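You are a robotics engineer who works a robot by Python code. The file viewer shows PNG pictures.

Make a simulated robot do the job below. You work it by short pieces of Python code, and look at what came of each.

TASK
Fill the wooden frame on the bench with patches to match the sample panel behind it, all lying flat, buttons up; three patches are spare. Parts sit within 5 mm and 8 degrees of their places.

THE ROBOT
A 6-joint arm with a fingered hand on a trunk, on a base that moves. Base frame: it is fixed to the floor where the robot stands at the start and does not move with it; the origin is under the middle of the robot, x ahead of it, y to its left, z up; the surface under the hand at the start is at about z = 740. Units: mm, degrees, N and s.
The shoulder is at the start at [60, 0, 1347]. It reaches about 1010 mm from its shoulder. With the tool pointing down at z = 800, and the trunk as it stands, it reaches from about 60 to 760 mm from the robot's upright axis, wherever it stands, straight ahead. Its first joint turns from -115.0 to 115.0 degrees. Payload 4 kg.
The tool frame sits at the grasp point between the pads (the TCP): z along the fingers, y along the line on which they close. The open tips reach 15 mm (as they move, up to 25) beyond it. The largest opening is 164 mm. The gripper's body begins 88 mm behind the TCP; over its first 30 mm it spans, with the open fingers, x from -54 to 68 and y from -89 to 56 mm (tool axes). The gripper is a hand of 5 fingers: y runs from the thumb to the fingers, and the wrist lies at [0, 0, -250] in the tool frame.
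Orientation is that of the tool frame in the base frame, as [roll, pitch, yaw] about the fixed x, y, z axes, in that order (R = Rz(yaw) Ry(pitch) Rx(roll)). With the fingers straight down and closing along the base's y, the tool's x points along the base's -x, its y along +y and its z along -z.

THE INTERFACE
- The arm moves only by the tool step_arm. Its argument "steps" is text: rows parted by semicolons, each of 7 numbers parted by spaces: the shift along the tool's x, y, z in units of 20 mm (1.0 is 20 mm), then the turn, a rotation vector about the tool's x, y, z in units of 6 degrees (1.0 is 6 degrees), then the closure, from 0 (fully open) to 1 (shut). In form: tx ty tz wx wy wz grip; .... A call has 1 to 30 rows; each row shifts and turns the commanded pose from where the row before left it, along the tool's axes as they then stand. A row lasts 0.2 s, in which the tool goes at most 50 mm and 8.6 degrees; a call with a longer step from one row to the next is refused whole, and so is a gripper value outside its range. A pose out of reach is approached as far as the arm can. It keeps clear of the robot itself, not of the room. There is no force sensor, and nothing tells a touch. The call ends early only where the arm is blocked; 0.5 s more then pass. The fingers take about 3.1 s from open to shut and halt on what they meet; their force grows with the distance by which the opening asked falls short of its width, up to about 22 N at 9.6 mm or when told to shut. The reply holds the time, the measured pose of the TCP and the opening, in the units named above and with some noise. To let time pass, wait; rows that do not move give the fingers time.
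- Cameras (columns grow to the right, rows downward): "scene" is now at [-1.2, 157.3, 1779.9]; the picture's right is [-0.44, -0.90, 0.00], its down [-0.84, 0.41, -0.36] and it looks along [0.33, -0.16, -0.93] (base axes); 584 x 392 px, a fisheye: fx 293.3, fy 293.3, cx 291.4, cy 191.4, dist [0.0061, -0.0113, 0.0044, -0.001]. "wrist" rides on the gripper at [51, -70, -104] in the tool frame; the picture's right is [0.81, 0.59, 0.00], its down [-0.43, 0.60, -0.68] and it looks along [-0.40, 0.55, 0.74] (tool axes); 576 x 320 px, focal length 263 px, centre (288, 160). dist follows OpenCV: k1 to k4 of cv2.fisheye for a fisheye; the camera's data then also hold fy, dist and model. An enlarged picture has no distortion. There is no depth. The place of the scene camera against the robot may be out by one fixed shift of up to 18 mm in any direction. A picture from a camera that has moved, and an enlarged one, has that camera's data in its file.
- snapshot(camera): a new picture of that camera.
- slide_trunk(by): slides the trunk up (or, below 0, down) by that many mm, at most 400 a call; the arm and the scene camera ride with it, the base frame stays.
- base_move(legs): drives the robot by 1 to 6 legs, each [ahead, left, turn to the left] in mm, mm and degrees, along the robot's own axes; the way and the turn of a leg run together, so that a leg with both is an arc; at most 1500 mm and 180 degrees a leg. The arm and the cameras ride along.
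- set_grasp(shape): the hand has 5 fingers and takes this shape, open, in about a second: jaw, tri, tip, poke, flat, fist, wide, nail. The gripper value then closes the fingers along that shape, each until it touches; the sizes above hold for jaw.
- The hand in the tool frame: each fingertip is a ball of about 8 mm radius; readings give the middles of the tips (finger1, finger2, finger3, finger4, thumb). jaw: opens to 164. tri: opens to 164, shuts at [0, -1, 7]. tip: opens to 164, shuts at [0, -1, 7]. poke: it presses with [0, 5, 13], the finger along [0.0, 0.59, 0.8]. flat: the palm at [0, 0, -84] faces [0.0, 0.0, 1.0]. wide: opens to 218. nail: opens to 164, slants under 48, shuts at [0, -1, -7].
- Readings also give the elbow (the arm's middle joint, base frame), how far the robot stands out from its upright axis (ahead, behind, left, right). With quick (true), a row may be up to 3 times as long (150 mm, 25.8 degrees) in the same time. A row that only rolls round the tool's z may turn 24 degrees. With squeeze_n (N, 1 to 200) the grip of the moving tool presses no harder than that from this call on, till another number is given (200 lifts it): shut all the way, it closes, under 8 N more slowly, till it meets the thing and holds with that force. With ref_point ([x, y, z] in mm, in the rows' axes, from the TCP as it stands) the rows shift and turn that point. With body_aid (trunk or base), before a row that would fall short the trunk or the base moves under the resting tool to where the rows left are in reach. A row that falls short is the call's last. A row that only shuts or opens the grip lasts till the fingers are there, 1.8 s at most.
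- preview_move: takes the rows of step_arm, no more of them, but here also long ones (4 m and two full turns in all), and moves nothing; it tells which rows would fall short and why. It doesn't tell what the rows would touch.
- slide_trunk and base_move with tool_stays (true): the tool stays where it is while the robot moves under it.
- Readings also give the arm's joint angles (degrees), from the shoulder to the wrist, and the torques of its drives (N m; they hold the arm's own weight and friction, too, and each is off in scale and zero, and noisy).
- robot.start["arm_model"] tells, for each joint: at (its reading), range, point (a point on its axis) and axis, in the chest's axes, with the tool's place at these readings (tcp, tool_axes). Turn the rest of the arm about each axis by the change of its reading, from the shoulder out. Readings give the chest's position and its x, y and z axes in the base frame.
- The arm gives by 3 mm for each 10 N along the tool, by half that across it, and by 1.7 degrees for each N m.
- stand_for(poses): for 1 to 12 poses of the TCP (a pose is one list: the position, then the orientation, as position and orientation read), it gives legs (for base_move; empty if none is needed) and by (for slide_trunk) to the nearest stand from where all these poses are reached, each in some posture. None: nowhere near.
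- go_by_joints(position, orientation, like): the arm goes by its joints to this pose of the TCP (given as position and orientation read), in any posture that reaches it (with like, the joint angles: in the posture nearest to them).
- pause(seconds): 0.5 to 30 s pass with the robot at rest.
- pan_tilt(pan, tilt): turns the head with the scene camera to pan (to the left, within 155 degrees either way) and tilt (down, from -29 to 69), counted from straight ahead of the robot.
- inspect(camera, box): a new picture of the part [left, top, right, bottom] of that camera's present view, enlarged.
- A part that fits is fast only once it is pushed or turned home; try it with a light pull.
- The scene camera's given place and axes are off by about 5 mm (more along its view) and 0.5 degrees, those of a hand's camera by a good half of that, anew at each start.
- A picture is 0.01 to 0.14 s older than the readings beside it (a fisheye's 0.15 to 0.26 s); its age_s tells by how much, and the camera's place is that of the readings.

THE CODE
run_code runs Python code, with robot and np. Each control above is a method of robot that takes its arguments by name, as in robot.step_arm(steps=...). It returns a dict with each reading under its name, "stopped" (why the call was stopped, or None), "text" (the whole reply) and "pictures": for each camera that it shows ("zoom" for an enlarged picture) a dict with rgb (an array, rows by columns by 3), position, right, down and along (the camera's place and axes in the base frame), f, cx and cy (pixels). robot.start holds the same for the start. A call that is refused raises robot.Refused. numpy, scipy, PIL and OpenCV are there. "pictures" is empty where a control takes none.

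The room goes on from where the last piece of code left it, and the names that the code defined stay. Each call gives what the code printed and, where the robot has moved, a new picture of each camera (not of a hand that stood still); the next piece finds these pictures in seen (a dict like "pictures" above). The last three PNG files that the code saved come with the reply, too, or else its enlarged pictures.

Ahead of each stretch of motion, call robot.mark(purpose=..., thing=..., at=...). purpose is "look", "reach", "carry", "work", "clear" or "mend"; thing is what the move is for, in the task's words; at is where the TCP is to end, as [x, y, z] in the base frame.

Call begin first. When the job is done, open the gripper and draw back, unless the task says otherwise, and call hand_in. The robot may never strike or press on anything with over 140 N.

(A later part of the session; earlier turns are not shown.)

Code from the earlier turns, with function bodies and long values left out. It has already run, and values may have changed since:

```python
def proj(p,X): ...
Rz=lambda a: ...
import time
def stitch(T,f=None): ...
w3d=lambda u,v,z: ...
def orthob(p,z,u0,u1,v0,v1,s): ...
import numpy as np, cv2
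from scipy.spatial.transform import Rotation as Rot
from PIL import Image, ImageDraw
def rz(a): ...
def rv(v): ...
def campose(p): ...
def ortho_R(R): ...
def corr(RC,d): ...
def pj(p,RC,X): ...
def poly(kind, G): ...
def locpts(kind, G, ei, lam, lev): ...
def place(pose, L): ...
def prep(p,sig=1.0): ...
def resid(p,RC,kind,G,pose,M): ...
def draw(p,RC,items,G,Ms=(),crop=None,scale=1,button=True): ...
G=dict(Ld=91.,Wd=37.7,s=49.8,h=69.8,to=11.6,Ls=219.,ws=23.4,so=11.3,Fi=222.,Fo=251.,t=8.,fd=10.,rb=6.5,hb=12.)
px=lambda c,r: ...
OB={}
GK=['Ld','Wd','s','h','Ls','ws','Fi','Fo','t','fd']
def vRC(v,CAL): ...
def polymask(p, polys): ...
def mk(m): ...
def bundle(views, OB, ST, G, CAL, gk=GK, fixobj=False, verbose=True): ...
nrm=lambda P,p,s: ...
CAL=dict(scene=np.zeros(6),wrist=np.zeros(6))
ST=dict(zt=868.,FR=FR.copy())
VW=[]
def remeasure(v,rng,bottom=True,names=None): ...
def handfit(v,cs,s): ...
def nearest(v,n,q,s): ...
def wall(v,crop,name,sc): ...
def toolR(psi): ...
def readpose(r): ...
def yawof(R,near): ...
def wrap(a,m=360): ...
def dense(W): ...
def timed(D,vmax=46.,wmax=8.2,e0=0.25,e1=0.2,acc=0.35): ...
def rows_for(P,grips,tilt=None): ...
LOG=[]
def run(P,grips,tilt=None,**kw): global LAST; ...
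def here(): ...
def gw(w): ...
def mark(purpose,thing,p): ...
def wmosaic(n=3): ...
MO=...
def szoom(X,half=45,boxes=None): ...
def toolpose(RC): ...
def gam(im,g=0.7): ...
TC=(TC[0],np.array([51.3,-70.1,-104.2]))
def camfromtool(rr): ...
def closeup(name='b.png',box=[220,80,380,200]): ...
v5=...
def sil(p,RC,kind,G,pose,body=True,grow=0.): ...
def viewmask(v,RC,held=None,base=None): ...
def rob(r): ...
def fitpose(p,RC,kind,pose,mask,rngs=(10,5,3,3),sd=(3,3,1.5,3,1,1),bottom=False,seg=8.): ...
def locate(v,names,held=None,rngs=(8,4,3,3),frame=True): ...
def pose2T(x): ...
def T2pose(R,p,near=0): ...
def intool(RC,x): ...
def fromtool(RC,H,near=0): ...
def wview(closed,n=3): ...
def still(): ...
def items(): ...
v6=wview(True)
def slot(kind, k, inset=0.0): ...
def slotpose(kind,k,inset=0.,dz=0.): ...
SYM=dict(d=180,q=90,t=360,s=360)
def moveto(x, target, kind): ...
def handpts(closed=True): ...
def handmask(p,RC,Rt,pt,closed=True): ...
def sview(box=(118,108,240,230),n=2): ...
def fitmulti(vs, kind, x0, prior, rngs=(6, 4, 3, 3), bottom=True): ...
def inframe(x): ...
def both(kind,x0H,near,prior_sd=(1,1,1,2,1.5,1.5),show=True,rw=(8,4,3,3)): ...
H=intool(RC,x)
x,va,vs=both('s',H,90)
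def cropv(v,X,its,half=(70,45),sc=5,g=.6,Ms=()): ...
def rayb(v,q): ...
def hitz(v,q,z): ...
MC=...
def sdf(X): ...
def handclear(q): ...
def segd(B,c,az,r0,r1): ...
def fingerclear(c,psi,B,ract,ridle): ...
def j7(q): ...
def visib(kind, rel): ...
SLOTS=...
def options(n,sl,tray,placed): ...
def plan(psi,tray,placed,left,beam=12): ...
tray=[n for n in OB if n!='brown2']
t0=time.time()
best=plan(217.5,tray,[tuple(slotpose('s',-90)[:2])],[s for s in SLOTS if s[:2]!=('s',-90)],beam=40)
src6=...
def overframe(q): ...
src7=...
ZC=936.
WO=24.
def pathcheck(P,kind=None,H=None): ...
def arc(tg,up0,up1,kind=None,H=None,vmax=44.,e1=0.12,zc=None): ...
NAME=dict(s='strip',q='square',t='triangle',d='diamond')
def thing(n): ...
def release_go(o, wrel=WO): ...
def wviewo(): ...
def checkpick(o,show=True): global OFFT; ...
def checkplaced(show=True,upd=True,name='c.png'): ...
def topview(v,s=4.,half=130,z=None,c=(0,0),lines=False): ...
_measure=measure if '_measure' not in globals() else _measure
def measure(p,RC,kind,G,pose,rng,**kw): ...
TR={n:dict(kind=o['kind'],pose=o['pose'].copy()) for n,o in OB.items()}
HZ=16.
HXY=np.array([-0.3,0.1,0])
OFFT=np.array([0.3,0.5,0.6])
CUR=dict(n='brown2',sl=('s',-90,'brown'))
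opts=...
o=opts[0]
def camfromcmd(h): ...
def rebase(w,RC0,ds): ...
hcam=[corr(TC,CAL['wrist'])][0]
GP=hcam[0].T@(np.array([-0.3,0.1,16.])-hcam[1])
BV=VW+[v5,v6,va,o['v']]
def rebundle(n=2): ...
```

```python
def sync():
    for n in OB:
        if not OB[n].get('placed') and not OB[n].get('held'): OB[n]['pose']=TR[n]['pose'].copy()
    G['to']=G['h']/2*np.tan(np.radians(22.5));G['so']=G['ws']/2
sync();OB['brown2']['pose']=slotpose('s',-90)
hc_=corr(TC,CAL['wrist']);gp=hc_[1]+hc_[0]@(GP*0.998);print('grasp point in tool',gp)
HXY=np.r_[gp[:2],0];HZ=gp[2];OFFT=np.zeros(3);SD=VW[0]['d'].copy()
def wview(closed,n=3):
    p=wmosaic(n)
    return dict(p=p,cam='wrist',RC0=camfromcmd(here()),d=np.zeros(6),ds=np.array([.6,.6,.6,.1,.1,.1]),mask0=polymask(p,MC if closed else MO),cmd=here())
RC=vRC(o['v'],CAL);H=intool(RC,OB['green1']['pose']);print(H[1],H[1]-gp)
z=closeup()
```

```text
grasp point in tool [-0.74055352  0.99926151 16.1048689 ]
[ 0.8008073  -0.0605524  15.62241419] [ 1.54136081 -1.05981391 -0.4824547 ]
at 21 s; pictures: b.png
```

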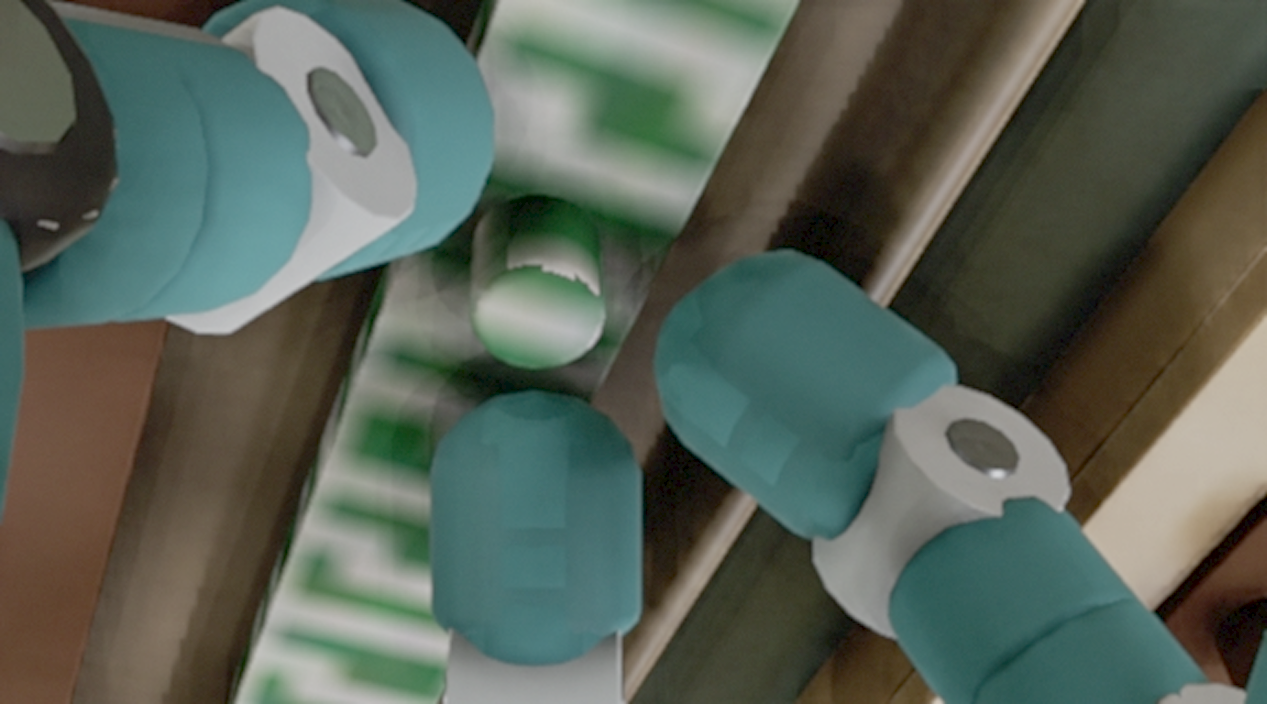

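```python
src8='''
def pick_carry(o,inset,dz=10.5,sq=10):
    global CUR
    n=o['n'];kind=OB[n]['kind'];b=o.get('x',OB[n]['pose']);RC=vRC(o['v'],CAL);H=intool(RC,b);h=here()
    e=toolR(h[3])@(H[1]-gp);e[2]=0 if abs(e[2])<0.6 else e[2]
    rows=[];gr=[]
    mark('reach',thing(n),h+np.r_[e,0])
    if np.linalg.norm(e)>0.8: h=h+np.r_[e,0];rows.append(h);gr.append(gw(WO-4));hz=H[1][2]+e[2]
    else: hz=H[1][2]
    rows.append(h);gr.append(1.)
    run(rows,gr,squeeze_n=sq)
    if LAST['width']<4: raise RuntimeError('nothing in the hand')
    o['H']=H=(H[0],np.r_[gp[:2],hz]);CUR=o;OB[n]['held']=True
    T=slotpose(kind,o['sl'][1],inset,dz);pp=o['pp']+wrap(T[3]-(o['pp']+b[3]-h[3]),SYM[kind])
    tg=np.r_[T[:3]-toolR(pp)@H[1],pp];o['yaw']=b[3]+pp-h[3]
    P=arc(tg,22,10,kind,H);P=np.vstack([P,P[-1]])
    mark('carry',thing(n),tg-[0,0,dz,0]);return run(P,1.)
def look(o,sd=(.4,.4,.4,2,1.2,1.2),bottom=True,rngs=(6,4,3,3),show=True,usescene=True):
    kind=OB[o['n']]['kind'];H=o['H']
    va=wview(True);RC=vRC(va,CAL);x0=fromtool(RC,H,o['yaw'])
    RC,n,rms=locate(va,still(),(kind,x0),rngs=(5,3,3));print('wrist',va['d'].round(2),n,round(rms,2))
    x0=fromtool(RC,H,o['yaw']);pr=lambda y:(y-x0)/np.array(sd)
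    x1,Ms,s1,r1=fitmulti([va],kind,x0,pr,rngs=(10,)+tuple(rngs),bottom=bottom)
    print('prior',inframe(x0).round(2),'\\nwrist',inframe(x1).round(2),s1.round(2),r1,len(Ms[0]))
    vs=sview();RCs=vRC(vs,CAL);vs['mask0']=handmask(vs['p'],RCs,*toolpose(RC))
    RCs,n,rms=locate(vs,[m for m in still() if not OB[m].get('placed')],(kind,x1),rngs=(10,6,4,3))
    x,Ms2,s2,r2=fitmulti([va,vs],kind,x1,pr,rngs=(3,3),bottom=bottom)
    print('both ',inframe(x).round(2),s2.round(2),r2,[len(M) for M in Ms2],'scene loc',n,round(rms,2))
    if not usescene: x=x1
    T=inframe(slotpose(kind,o['sl'][1]));e=inframe(x)[:4]-T;e[3]=wrap(e[3],SYM[kind]);print('off slot',e.round(2))
    o.update(xh=x,x1=x1,va=va,vs=vs,H=intool(RC,x))
    if show:
        Image.fromarray(gam(draw(va['p'],RC,items()+[(kind,x,(255,255,0))],G,list(va['M'].values())+[Ms2[0]]))).save('a.png')
        q=pj(vs['p'],RCs,x[:3])[0];hw=260 if kind=='s' else 130
        Image.fromarray(draw(vs['p'],RCs,items()+[(kind,x,(255,255,0))],G,[Ms2[1]],crop=(q[0]-hw,q[1]-hw*.8,q[0]+hw,q[1]+hw*.8),scale=500/hw)).save('b.png')
    return x
def setdown(o,inset,over=0.,dxy=(0,0),dyaw=0.,press=0.15):
    kind=OB[o['n']]['kind'];k=o['sl'][1];x=o['xh'];ex=np.r_[(rz(ST['FR'][3])@[*dxy,0]),dyaw]
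    a=moveto(x,slotpose(kind,k,inset,8.6)+ex,kind);b=moveto(x,slotpose(kind,k,inset,0.25)+ex,kind);c=moveto(x,slotpose(kind,k,-over,-press)+ex,kind)
    mark('carry',thing(o['n']),c)
    rows=[a,a+(b-a)*.3,a+(b-a)*.7,b,c] if inset+over>0.05 else [a,a+(b-a)*.3,a+(b-a)*.7,c]
    r=run(rows+[c],1.);OB[o['n']].update(seated=True,sl=o['sl']);return r
def commit(o,x=None):
    x=o['xh'] if x is None else x
    OB[o['n']].update(held=False,placed=True,sl=o['sl'],pose=np.array([x[0],x[1],ST['FR'][2]+ST['proud'],x[3]]))
'''
open('tk8.py','w').write(src8);exec(src8)
o['x']=OB['green1']['pose'].copy()
pick_carry(o,inset=1.0);print(LAST['fingertips'])
x=look(o)
```

```text
t 22.8 rows 2 cmd [680.04 399.26 889.34 146.88] meas-cmd [-0.34  1.44  0.56] [ 0.08 -0.05  0.22] w 7.1  
path ok (130.2, 108.4, 76) bow 0
t 26.3 rows 16 cmd [594.07 586.14 909.49  57.01] meas-cmd [ 0.17  1.2  -0.29] [ 0.14  0.03 -0.11] w 6.0  
[[89.0, -28.6, 5.5], [7.0, 9.0, 7.3], [-6.9, 9.3, 7.4], [-89.5, -29.2, 4.7], [-0.3, -11.2, 7.2]]
wrist [ 0.07  0.03  0.81  0.09 -0.12 -0.03] 74 0.33
prior [-97.08  -0.44  11.6   -0.15   0.12   0.15] 
wrist [-97.13  -0.47  11.59  -1.14   0.45   0.31] [0.09 0.4  0.34 0.09 0.31 0.98] [1.02] 22
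both  [-97.21  -0.3   12.12  -0.88   1.53  -0.01] [0.09 0.23 0.23 0.09 0.24 0.67] [1.17, 0.66] [22, 27] scene loc 71 0.33
off slot [ 0.78 -0.3  10.32 -0.88]
at 26 s; pictures: scene, wrist, a.png, b.png
```

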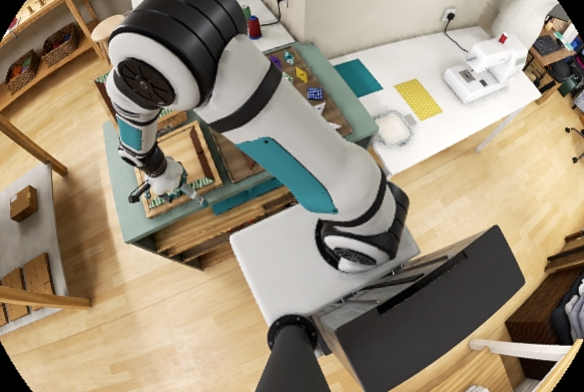

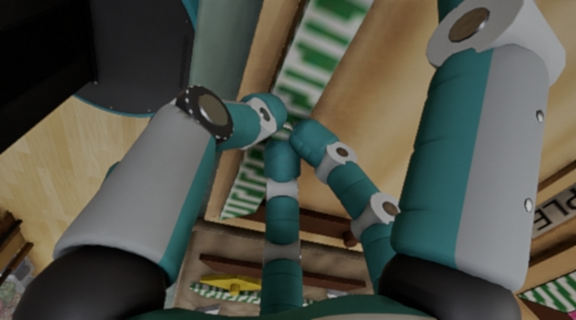

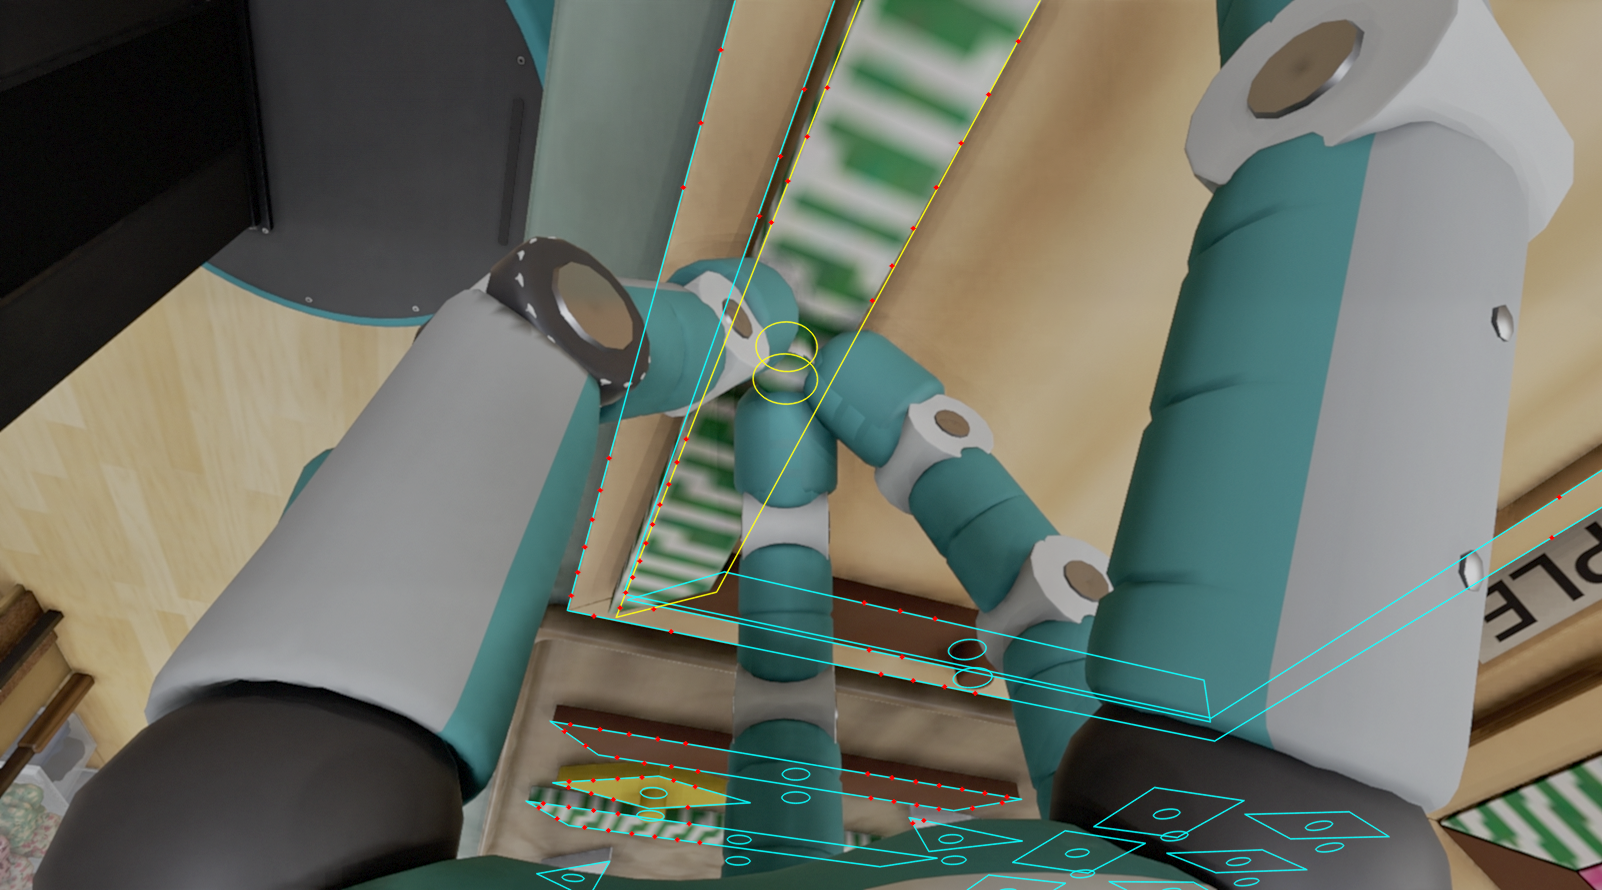

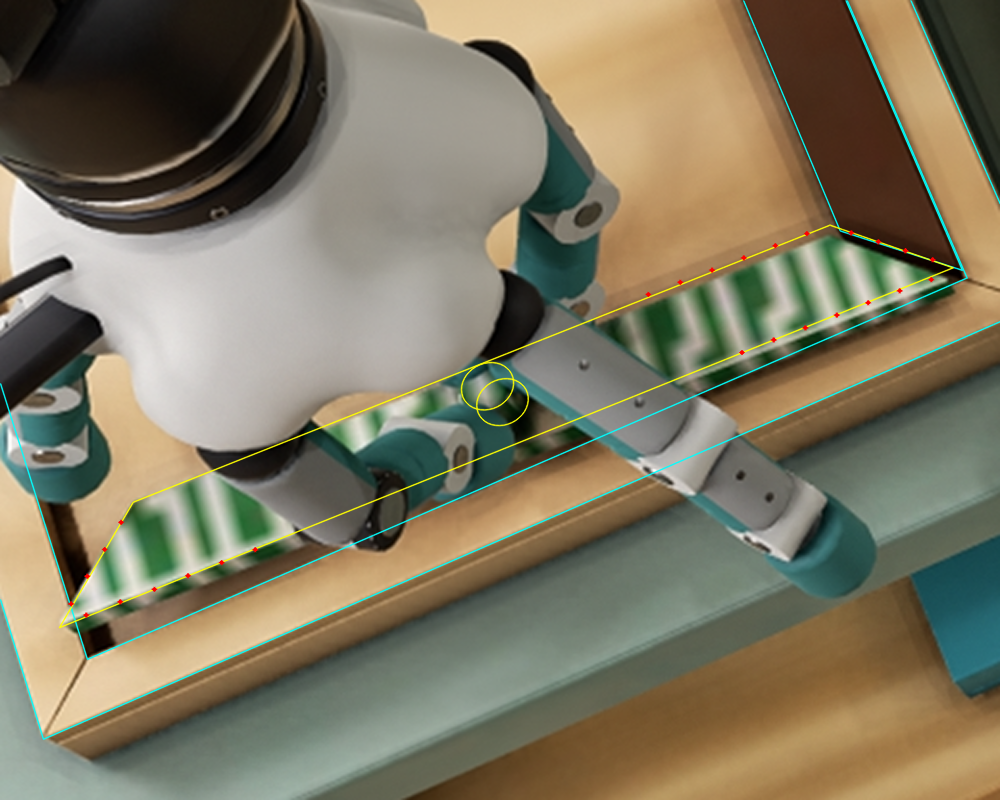

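```python
src9='''
def edgescore(v,RC,kind,x,top_only=False):
    p=v['p'];im=prep(p);P=poly(kind,G);n=len(P);H_,W_=im.shape[:2];tot=0;cnt=0
    if '_g' not in p:
        p['_gx']=cv2.Sobel(im,cv2.CV_32F,1,0,ksize=3)/8;p['_gy']=cv2.Sobel(im,cv2.CV_32F,0,1,ksize=3)/8;p['_g']=1
    Q=[];N=[];Wt=[]
    R=pose2T(x)[0]
    for e in range(n):
        a,b=P[e],P[(e+1)%n];L=np.linalg.norm(b-a);nw=R@np.array([b[1]-a[1],a[0]-b[0],0])/L
        k=int(L/1.0);xy=a+np.linspace(.03,.97,k)[:,None]*(b-a)
        vd=RC[1]-x[:3];facing=vd@nw/np.linalg.norm(vd)
        for z,w in [(0,1.)]+([(-G['t'],.6)] if facing>.1 and not top_only else []):
            q=pj(p,RC,np.column_stack([xy,np.full(k,z)])@R.T+x[:3]);t=q[-1]-q[0];t/=np.linalg.norm(t)
            Q.append(q);N.append(np.tile([t[1],-t[0]],(k,1)));Wt.append(np.full(k,w))
    Q=np.vstack(Q);N=np.vstack(N);Wt=np.concatenate(Wt)
    ok=(Q[:,0]>2)&(Q[:,1]>2)&(Q[:,0]<W_-3)&(Q[:,1]<H_-3);Q,N,Wt=Q[ok],N[ok],Wt[ok]
    qi=np.round(Q).astype(int);ok=v['mask0'][qi[:,1],qi[:,0]]==0;Q,N,Wt=Q[ok],N[ok],Wt[ok]
    if not len(Q): return 0.
    mx,my=Q[:,0].astype(np.float32)[None],Q[:,1].astype(np.float32)[None]
    g=cv2.remap(p['_gx'],mx,my,cv2.INTER_LINEAR)[0]*N[:,:1]+cv2.remap(p['_gy'],mx,my,cv2.INTER_LINEAR)[0]*N[:,1:]
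    return float((np.sqrt(np.linalg.norm(g,axis=1))*Wt).sum()/Wt.sum()*min(1,len(Q)/60))
def search(vs,kind,x0,sd=(.4,.4,.5,2,2.5,2.5),top_only=False,seed=0):
    from scipy.optimize import differential_evolution
    RCs=[vRC(v,CAL) for v in vs];sd=np.array(sd,float);piv=np.array([0,0,8.5])
    def mkx(y):
        x=x0+y;x[:3]-=pose2T(x)[0]@piv-pose2T(x0)[0]@piv;return x
    f=lambda y:-sum(edgescore(v,RC,kind,mkx(y),top_only) for v,RC in zip(vs,RCs))+0.02*np.sum((y/sd)**2)
    s=differential_evolution(f,[(-2.5*a,2.5*a) for a in sd],popsize=10,maxiter=45,tol=1e-3,seed=seed,polish=False)
    return mkx(s.x),-s.fun
'''
open('tk9.py','w').write(src9);exec(src9)
va,vs=o['va'],o['vs'];RC=vRC(va,CAL)
x0=fromtool(RC,(toolR(146.88).T@rz(OB['green1']['pose'][3]),np.r_[gp[:2],15.6]),0);print(inframe(x0).round(2))
t0=time.time()
for seed in (0,1):
    x,sc=search([va,vs],'s',x0,seed=seed);print(inframe(x).round(2),sc,time.time()-t0)
x,Ms,sd,rms=fitmulti([va,vs],'s',x,lambda y:(y-x0)/[.5,.5,.7,3,4,4],rngs=(3,3));print(inframe(x).round(2),sd.round(2),rms)
Image.fromarray(gam(draw(va['p'],RC,items()+[('s',x,(255,255,0))],G,[Ms[0]],crop=(500,0,1100,700),scale=1.7))).save('a.png')
RCs=vRC(vs,CAL);q=pj(vs['p'],RCs,x[:3])[0];hw=260
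Image.fromarray(draw(vs['p'],RCs,items()+[('s',x,(255,255,0))],G,[Ms[1]],crop=(q[0]-hw,q[1]-hw*.5,q[0]+hw,q[1]+hw*.6),scale=3)).save('b.png')
z=closeup('c.png')
```

```text
[-97.08  -0.44  11.62  -0.06   0.05   0.13]
[-97.72   0.33  11.16  -2.02   0.91   0.24] 10.343594718215968 5.5776526927948
[-97.72   0.33  11.15  -2.05   0.92   0.28] 10.34607072153129 10.161319494247437
[-97.72   0.28  11.19  -2.03   0.85   0.39] [0.07 0.3  0.19 0.07 0.18 0.55] [0.35, 0.73]
at 26 s; pictures: a.png, b.png, c.png
```

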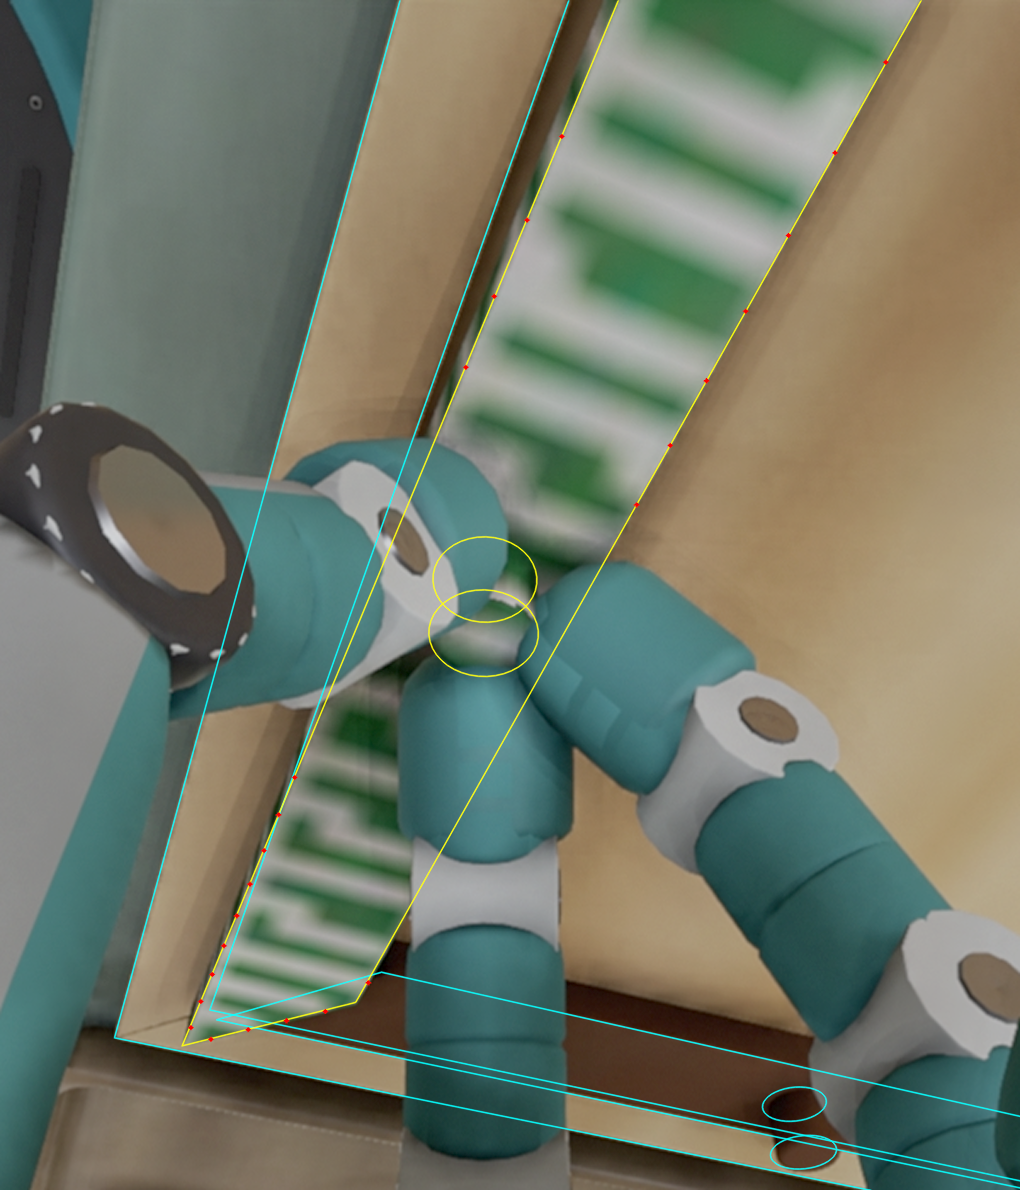

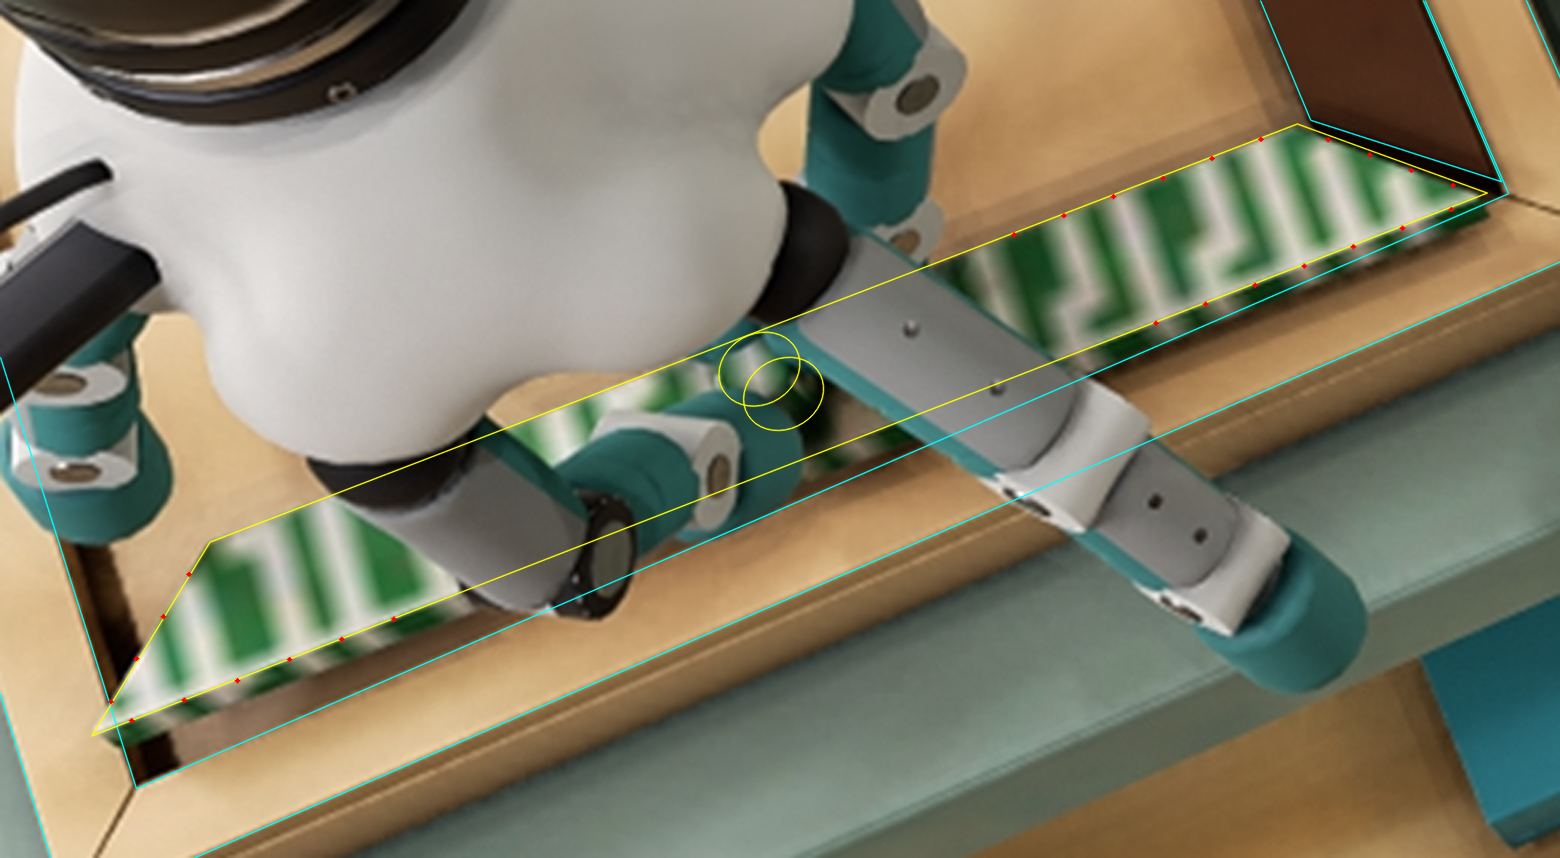

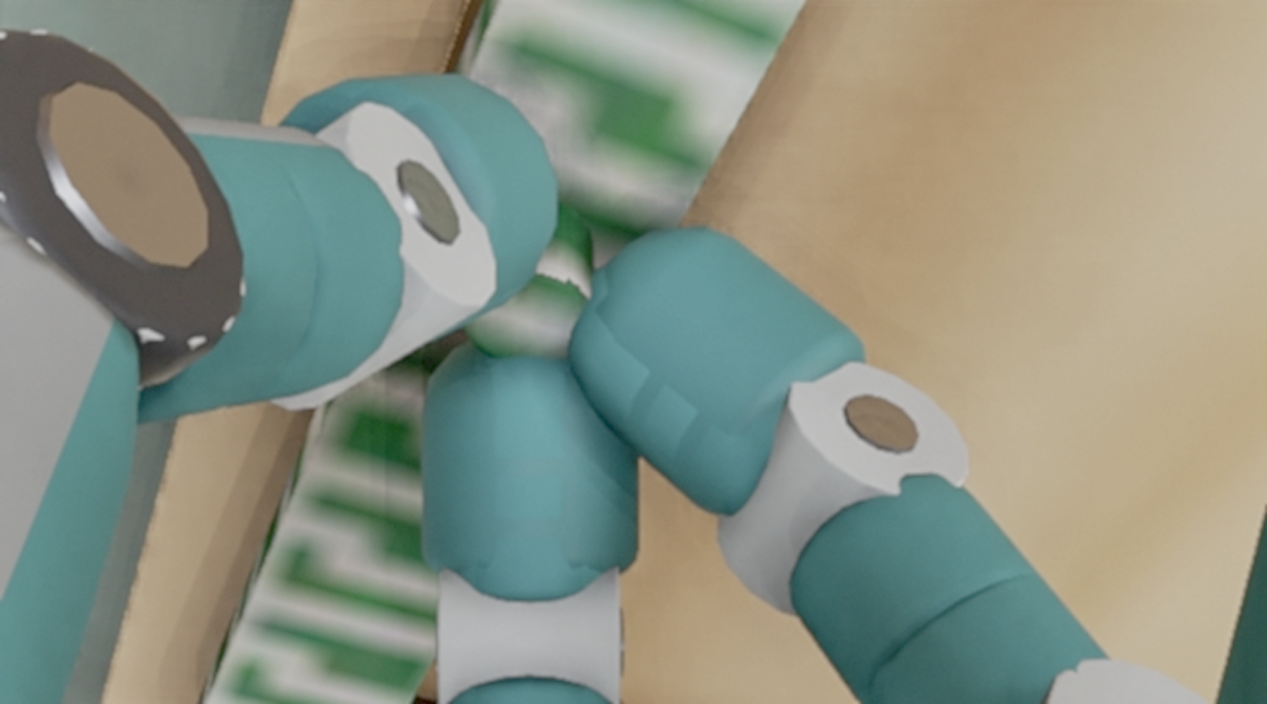

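```python
src10='''
def look(o,sd=(.4,.4,.5,2,2,2),seated=False,show=True,usescene=True,rw=(5,3,3)):
    kind=OB[o['n']]['kind'];H=o['H']
    va=wview(True);RC=vRC(va,CAL);x0=fromtool(RC,H,o['yaw'])
    RC,n,rms=locate(va,still(),(kind,x0),rngs=rw);print('wrist',va['d'].round(2),n,round(rms,2))
    x0=fromtool(RC,H,o['yaw']);pr=lambda y:(y-x0)/np.array(sd)/1.2
    vs=sview();RCs=vRC(vs,CAL);vs['mask0']=handmask(vs['p'],RCs,*toolpose(RC))
    RCs,n,rms=locate(vs,[m for m in still() if not OB[m].get('placed')],(kind,x0),rngs=(10,6,4,3))
    V_=[va,vs] if usescene else [va]
    xs,sc=search(V_,kind,x0,sd,top_only=seated)
    x,Ms,s2,r2=fitmulti(V_,kind,xs,pr,rngs=(2.5,2.5),bottom=not seated)
    print('prior ',inframe(x0).round(2),'\\nsearch',inframe(xs).round(2),round(sc,1),'\\nfit   ',inframe(x).round(2),s2.round(2),r2,[len(M) for M in Ms],'scene loc',n,round(rms,2))
    T=inframe(slotpose(kind,o['sl'][1]));e=inframe(x)[:4]-T;e[3]=wrap(e[3],SYM[kind]);print('off slot',e.round(2))
    o.update(xh=x,va=va,vs=vs,H=intool(RC,x));o.setdefault('views',[]).append((va,vs,x))
    if show:
        Image.fromarray(gam(draw(va['p'],RC,items()+[(kind,x,(255,255,0))],G,list(va['M'].values())+[Ms[0]],crop=None if kind=='s' else (250,0,1250,760),scale=1 if kind=='s' else 1.3))).save('a.png')
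        q=pj(vs['p'],RCs,x[:3])[0];hw=260 if kind=='s' else 130
        Image.fromarray(draw(vs['p'],RCs,items()+[(kind,x,(255,255,0))],G,Ms[1:],crop=(q[0]-hw,q[1]-hw*.8,q[0]+hw,q[1]+hw*.8),scale=(500 if kind=='s' else 350)/hw)).save('b.png')
    return x
'''
open('tk10.py','w').write(src10);exec(src10)
o['xh']=x;o['H']=intool(RC,x)
setdown(o,inset=1.0,over=0.15)
x=look(o,sd=(.3,.3,.4,.6,1,1),seated=True)
```

```text
t 27.6 rows 6 cmd [593.64 585.86 899.95  59.04] meas-cmd [-0.83  1.6   1.15] [ 0.14  0.03 -0.14] w 5.9  
wrist [ 0.34  0.84  0.87  0.05 -0.17 -0.01] 73 0.33
prior  [-97.71  -0.61   2.22  -0.05   0.81   0.4 ] 
search [-97.48  -0.12   1.95   0.02   0.21  -0.82] 12.2 
fit    [-97.48  -0.3    2.14   0.05   0.16  -0.62] [0.05 0.25 0.16 0.05 0.15 0.48] [0.16, 1.09] [25, 26] scene loc 65 0.3
off slot [ 0.51 -0.3   0.34  0.05]
at 28 s; pictures: scene, wrist, a.png, b.png
```

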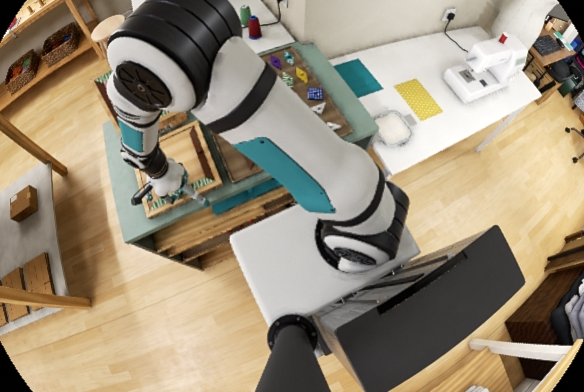

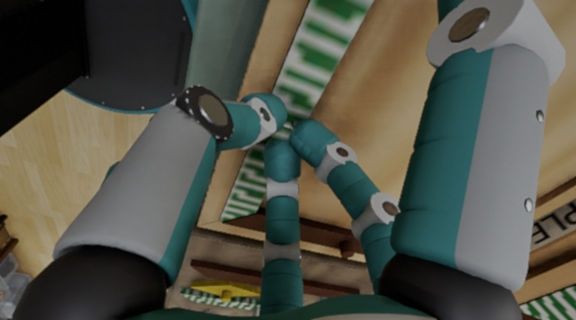

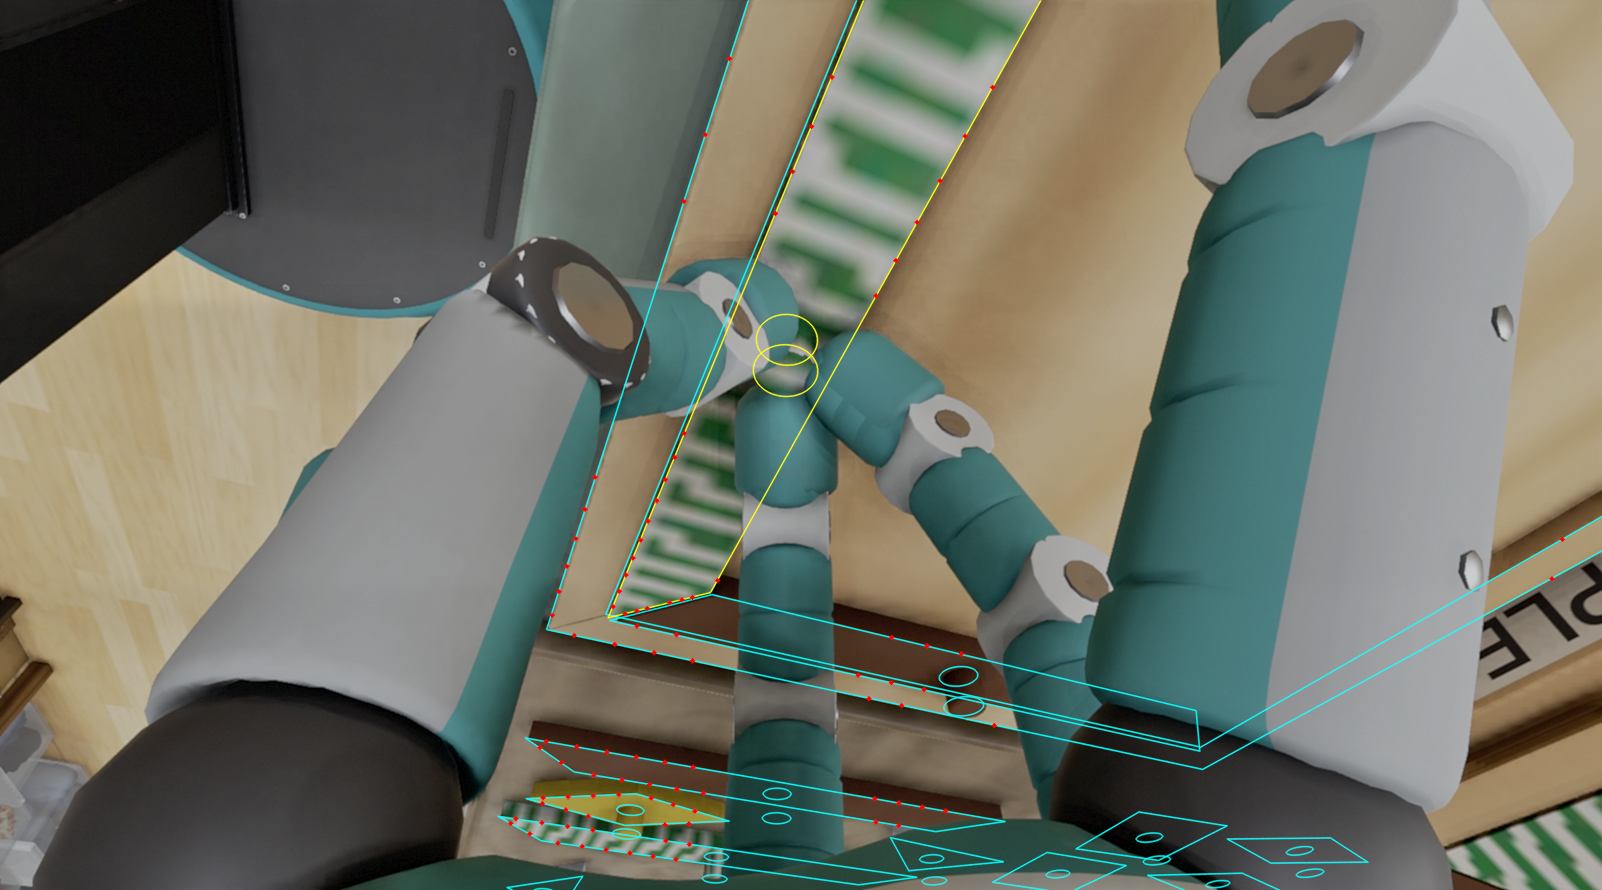

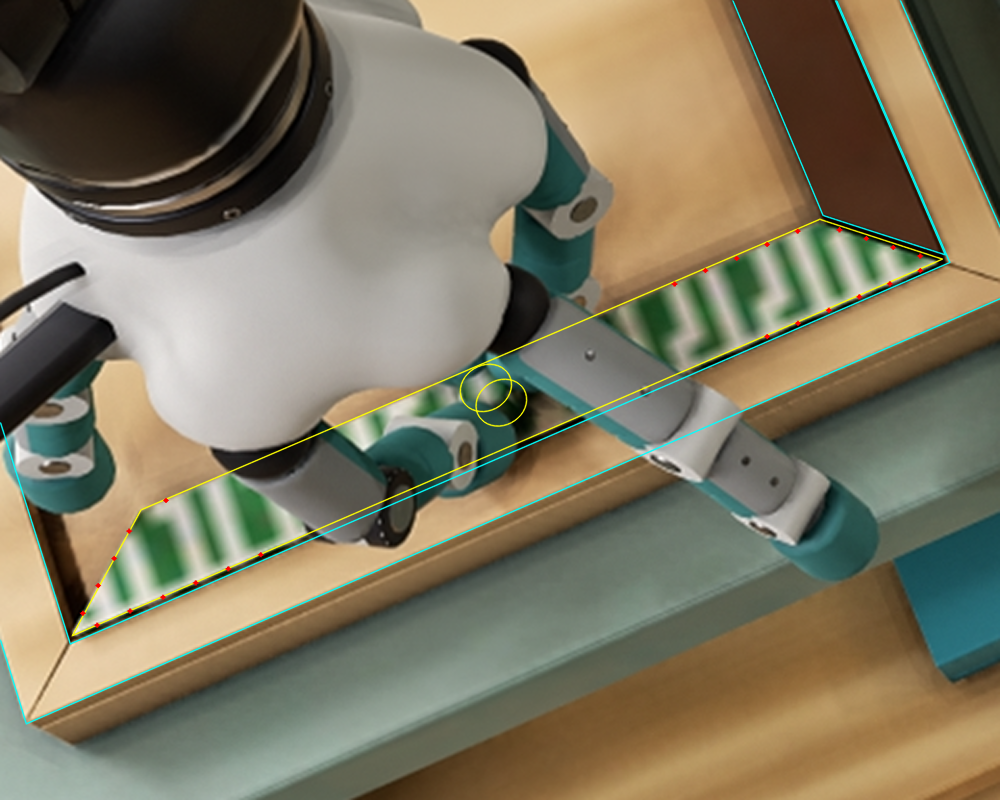

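```python
va=o['va'];RC=vRC(va,CAL)
def wzoom(X,w=96):
    q=proj(seen['wrist'],[0,0,0])  # unused
def hires(va,X,w=96):
    RC=vRC(va,CAL);p0=dict(f=262.8,cx=287.5,cy=159.5);q=pj(p0,RC,np.array(X))[0];h=int(w*320/576)
    l=int(np.clip(q[0]-w/2,0,576-w));t=int(np.clip(q[1]-h/2,0,320-h))
    z=robot.inspect(camera='wrist',box=[l,t,l+w,t+h])['pictures']['zoom'];z['cx']-=.5;z['cy']-=.5;return z
ims=[]
for X in ([-109,35,1],[-109,-90,1]):
    z=hires(va,place(ST['FR'],np.array([X]))[0]);z['rgb']=gam(z['rgb'],.7)
    ims.append(np.hstack([draw(z,RC,[],G,scale=1.4),draw(z,RC,items()+[('s',x,(255,255,0))],G,scale=1.4)]))
Image.fromarray(np.vstack(ims)).save('a.png')
Image.fromarray(topview(o['vs'],s=12,half=35,c=(-90,-90))).save('b.png')
```

```text
at 28 s; pictures: a.png, b.png
```

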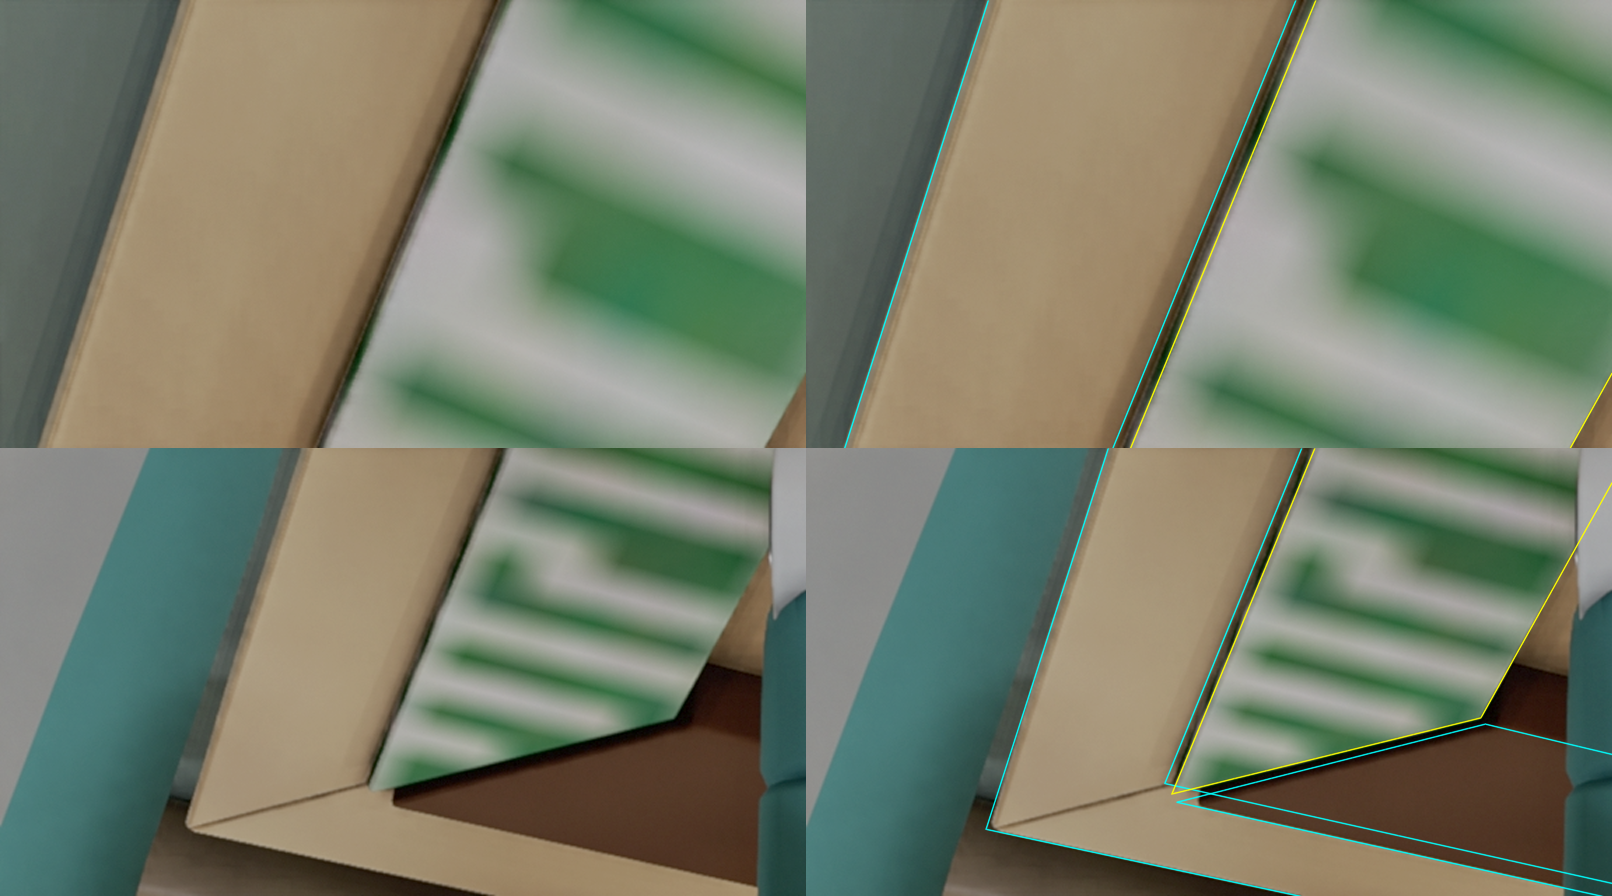

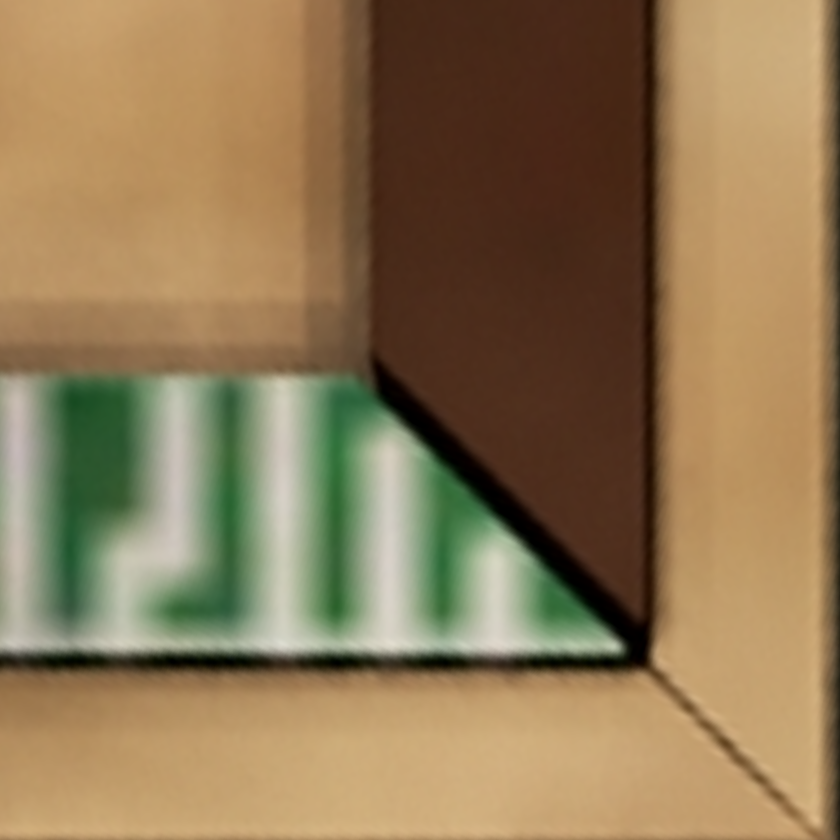

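```python
src11='''
def inpoly(P,q):
    D=np.roll(P,-1,0)-P;E=q-P;return ((D[:,0]*E[:,1]-D[:,1]*E[:,0])>=0).all()
def placedpolys():
    return [poly(o['kind'],G)@rz(o['pose'][3])[:2,:2].T+o['pose'][:2] for o in OB.values() if o.get('placed')]
def measure(p,RC,kind,G,pose,rng,seg=12.,bottom=True,mask=None,margin=2.0,ming=1.2,prior=0.7):
    im=prep(p);H,W=im.shape[:2];P=poly(kind,G);n=len(P);out=[];fr=kind in('fi','fo')
    low=(not fr) and pose[2]<ST['FR'][2]+ST['proud']+1.5 and np.abs(np.asarray(pose[:2])-ST['FR'][:2]).max()<112 and not p.get('early')
    NP=placedpolys() if low else []
    hid=[] if p.get('early') else [int(round(o['sl'][1]/90))%4 for o in OB.values() if o['kind']=='s' and (o.get('placed') or o.get('seated'))]
    depth={'fi':G['fd'],'fo':19.}.get(kind,G['t']);Rr=pose2T(np.asarray(pose,float))[0]
    for e in range(n):
        if kind=='fi' and e in hid: continue
        d=P[(e+1)%n]-P[e];Ln=np.linalg.norm(d);nw=Rr@np.array([d[1],-d[0],0])/Ln*(-1 if kind=='fi' else 1)
        k=max(1,int(round((Ln-2*margin)/seg)));ed=np.linspace(margin/Ln,1-margin/Ln,k+1)
        for a,b in zip(ed[:-1],ed[1:]):
            X0=place(pose,locpts(kind,G,np.array([e,e,e]),np.array([a,(a+b)/2,b]),np.zeros(3)))
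            if (((X0-RC[1])@RC[0][:,2])<20).any(): continue
            q5=pj(p,RC,np.vstack([X0,X0[1]+nw,X0[1]-Rr[:,2]*depth]));q0=q5[:3]
            t=q0[2]-q0[0];l=np.linalg.norm(t)
            if l<4: continue
            t/=l;nn=np.array([t[1],-t[0]]);nn*=np.sign((q5[3]-q0[1])@nn)   # outward in the picture
            side=(q5[4]-q0[1])@nn
            o2=X0[1,:2]+3.0*nw[:2]
            nb=any(inpoly(Q,o2) for Q in NP);wall=low and np.abs(inframe(np.r_[o2,0,0])[:2]).max()>G['Fi']/2
            if wall: side*=ST['proud']/depth
            for lev in ([0,1] if bottom and not fr and side>7 and not(nb or wall) else [0]):
                pol=0
                if lev==0:
                    if fr and 0.6<side<7: continue
                    if not fr and not nb and 0.6<side<2.2: continue
                    pol=1 if (side>=2.2 or nb) else 0
                    X,q=X0,q0
                else:
                    X=X0-Rr[:,2]*depth;q=pj(p,RC,X)
                if (q<rng+3).any() or (q[:,0]>W-rng-4).any() or (q[:,1]>H-rng-4).any(): continue
                if mask is not None and mask(X,q,lev): continue
                s=np.linspace(0,1,int(min(max(l/1.5,6),60)));o=np.arange(-rng-1,rng+1.01,0.5)
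                pts=q[0]+s[:,None,None]*(q[2]-q[0])+o[None,:,None]*nn
                v=cv2.remap(im,pts[...,0].astype(np.float32),pts[...,1].astype(np.float32),cv2.INTER_LINEAR)
                if (v.sum(-1)<1).any(): continue
                dv=v[:,:-2]-v[:,2:];oo=o[1:-1]
                g=np.linalg.norm(np.maximum(dv,0) if pol else dv,axis=-1)
                g=(np.sqrt(g).mean(0))**2
                sc=g*np.exp(-0.5*(oo/(rng*prior))**2)
                pk=[i for i in range(1,len(g)-1) if g[i]>=g[i-1] and g[i]>g[i+1]]
                if not pk: continue
                i=max(pk,key=lambda i:sc[i])
                if g[i]<ming: continue
                off=oo[i]+0.25*(g[i-1]-g[i+1])/(g[i-1]-2*g[i]+g[i+1])
                m=q[1]+off*nn
                out.append((e,(a+b)/2,lev,m[0],m[1],nn[0],nn[1],min(1.,g[i]/12.)**.5*(0.5 if lev else 1)))
    return np.array(out).reshape(-1,8)
'''
open('tk11.py','w').write(src11);exec(src11)
va,vs=o['va'],o['vs']
RC,n,rms=locate(va,still(),('s',x),rngs=(6,4,3,3));print(va['d'].round(2),n,rms)
x0=fromtool(RC,o['H'],0)
RCs,n,rms=locate(vs,[m for m in still() if not OB[m].get('placed')],('s',x0),rngs=(6,4,3));print(vs['d'].round(2),n,rms)
x,Ms,s2,r2=fitmulti([va,vs],'s',x0,lambda y:(y-x0)/[.4,.4,.4,1,1,1],rngs=(4,3,2.5),bottom=False);print(inframe(x0).round(2),inframe(x).round(2),s2.round(2),r2)
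ims=[]
for X in ([-109,35,1],[-109,-90,1]):
    z=hires(va,place(ST['FR'],np.array([X]))[0]);z['rgb']=gam(z['rgb'],.7)
    ims.append(draw(z,RC,items()+[('s',x,(255,255,0))],G,scale=1.4))
Image.fromarray(np.hstack(ims)).save('a.png')
Image.fromarray(draw(vs['p'],RCs,items()+[('s',x,(255,255,0))],G,list(vs['M'].values())+Ms[1:])).save('b.png')
```

```text
[-0.46  0.57  0.34  0.06 -0.08 -0.05] 60 0.26394059706130424
[-1.37 -0.53  2.28  0.02 -0.17  0.19] 42 0.1405841022142558
[-98.23  -0.01   2.33   0.14   0.18  -0.66] [-98.31  -0.06   2.69   0.21   0.4   -0.29] [0.11 0.21 0.22 0.09 0.19 0.69] [0.11, 0.27]
at 28 s; pictures: a.png, b.png
```

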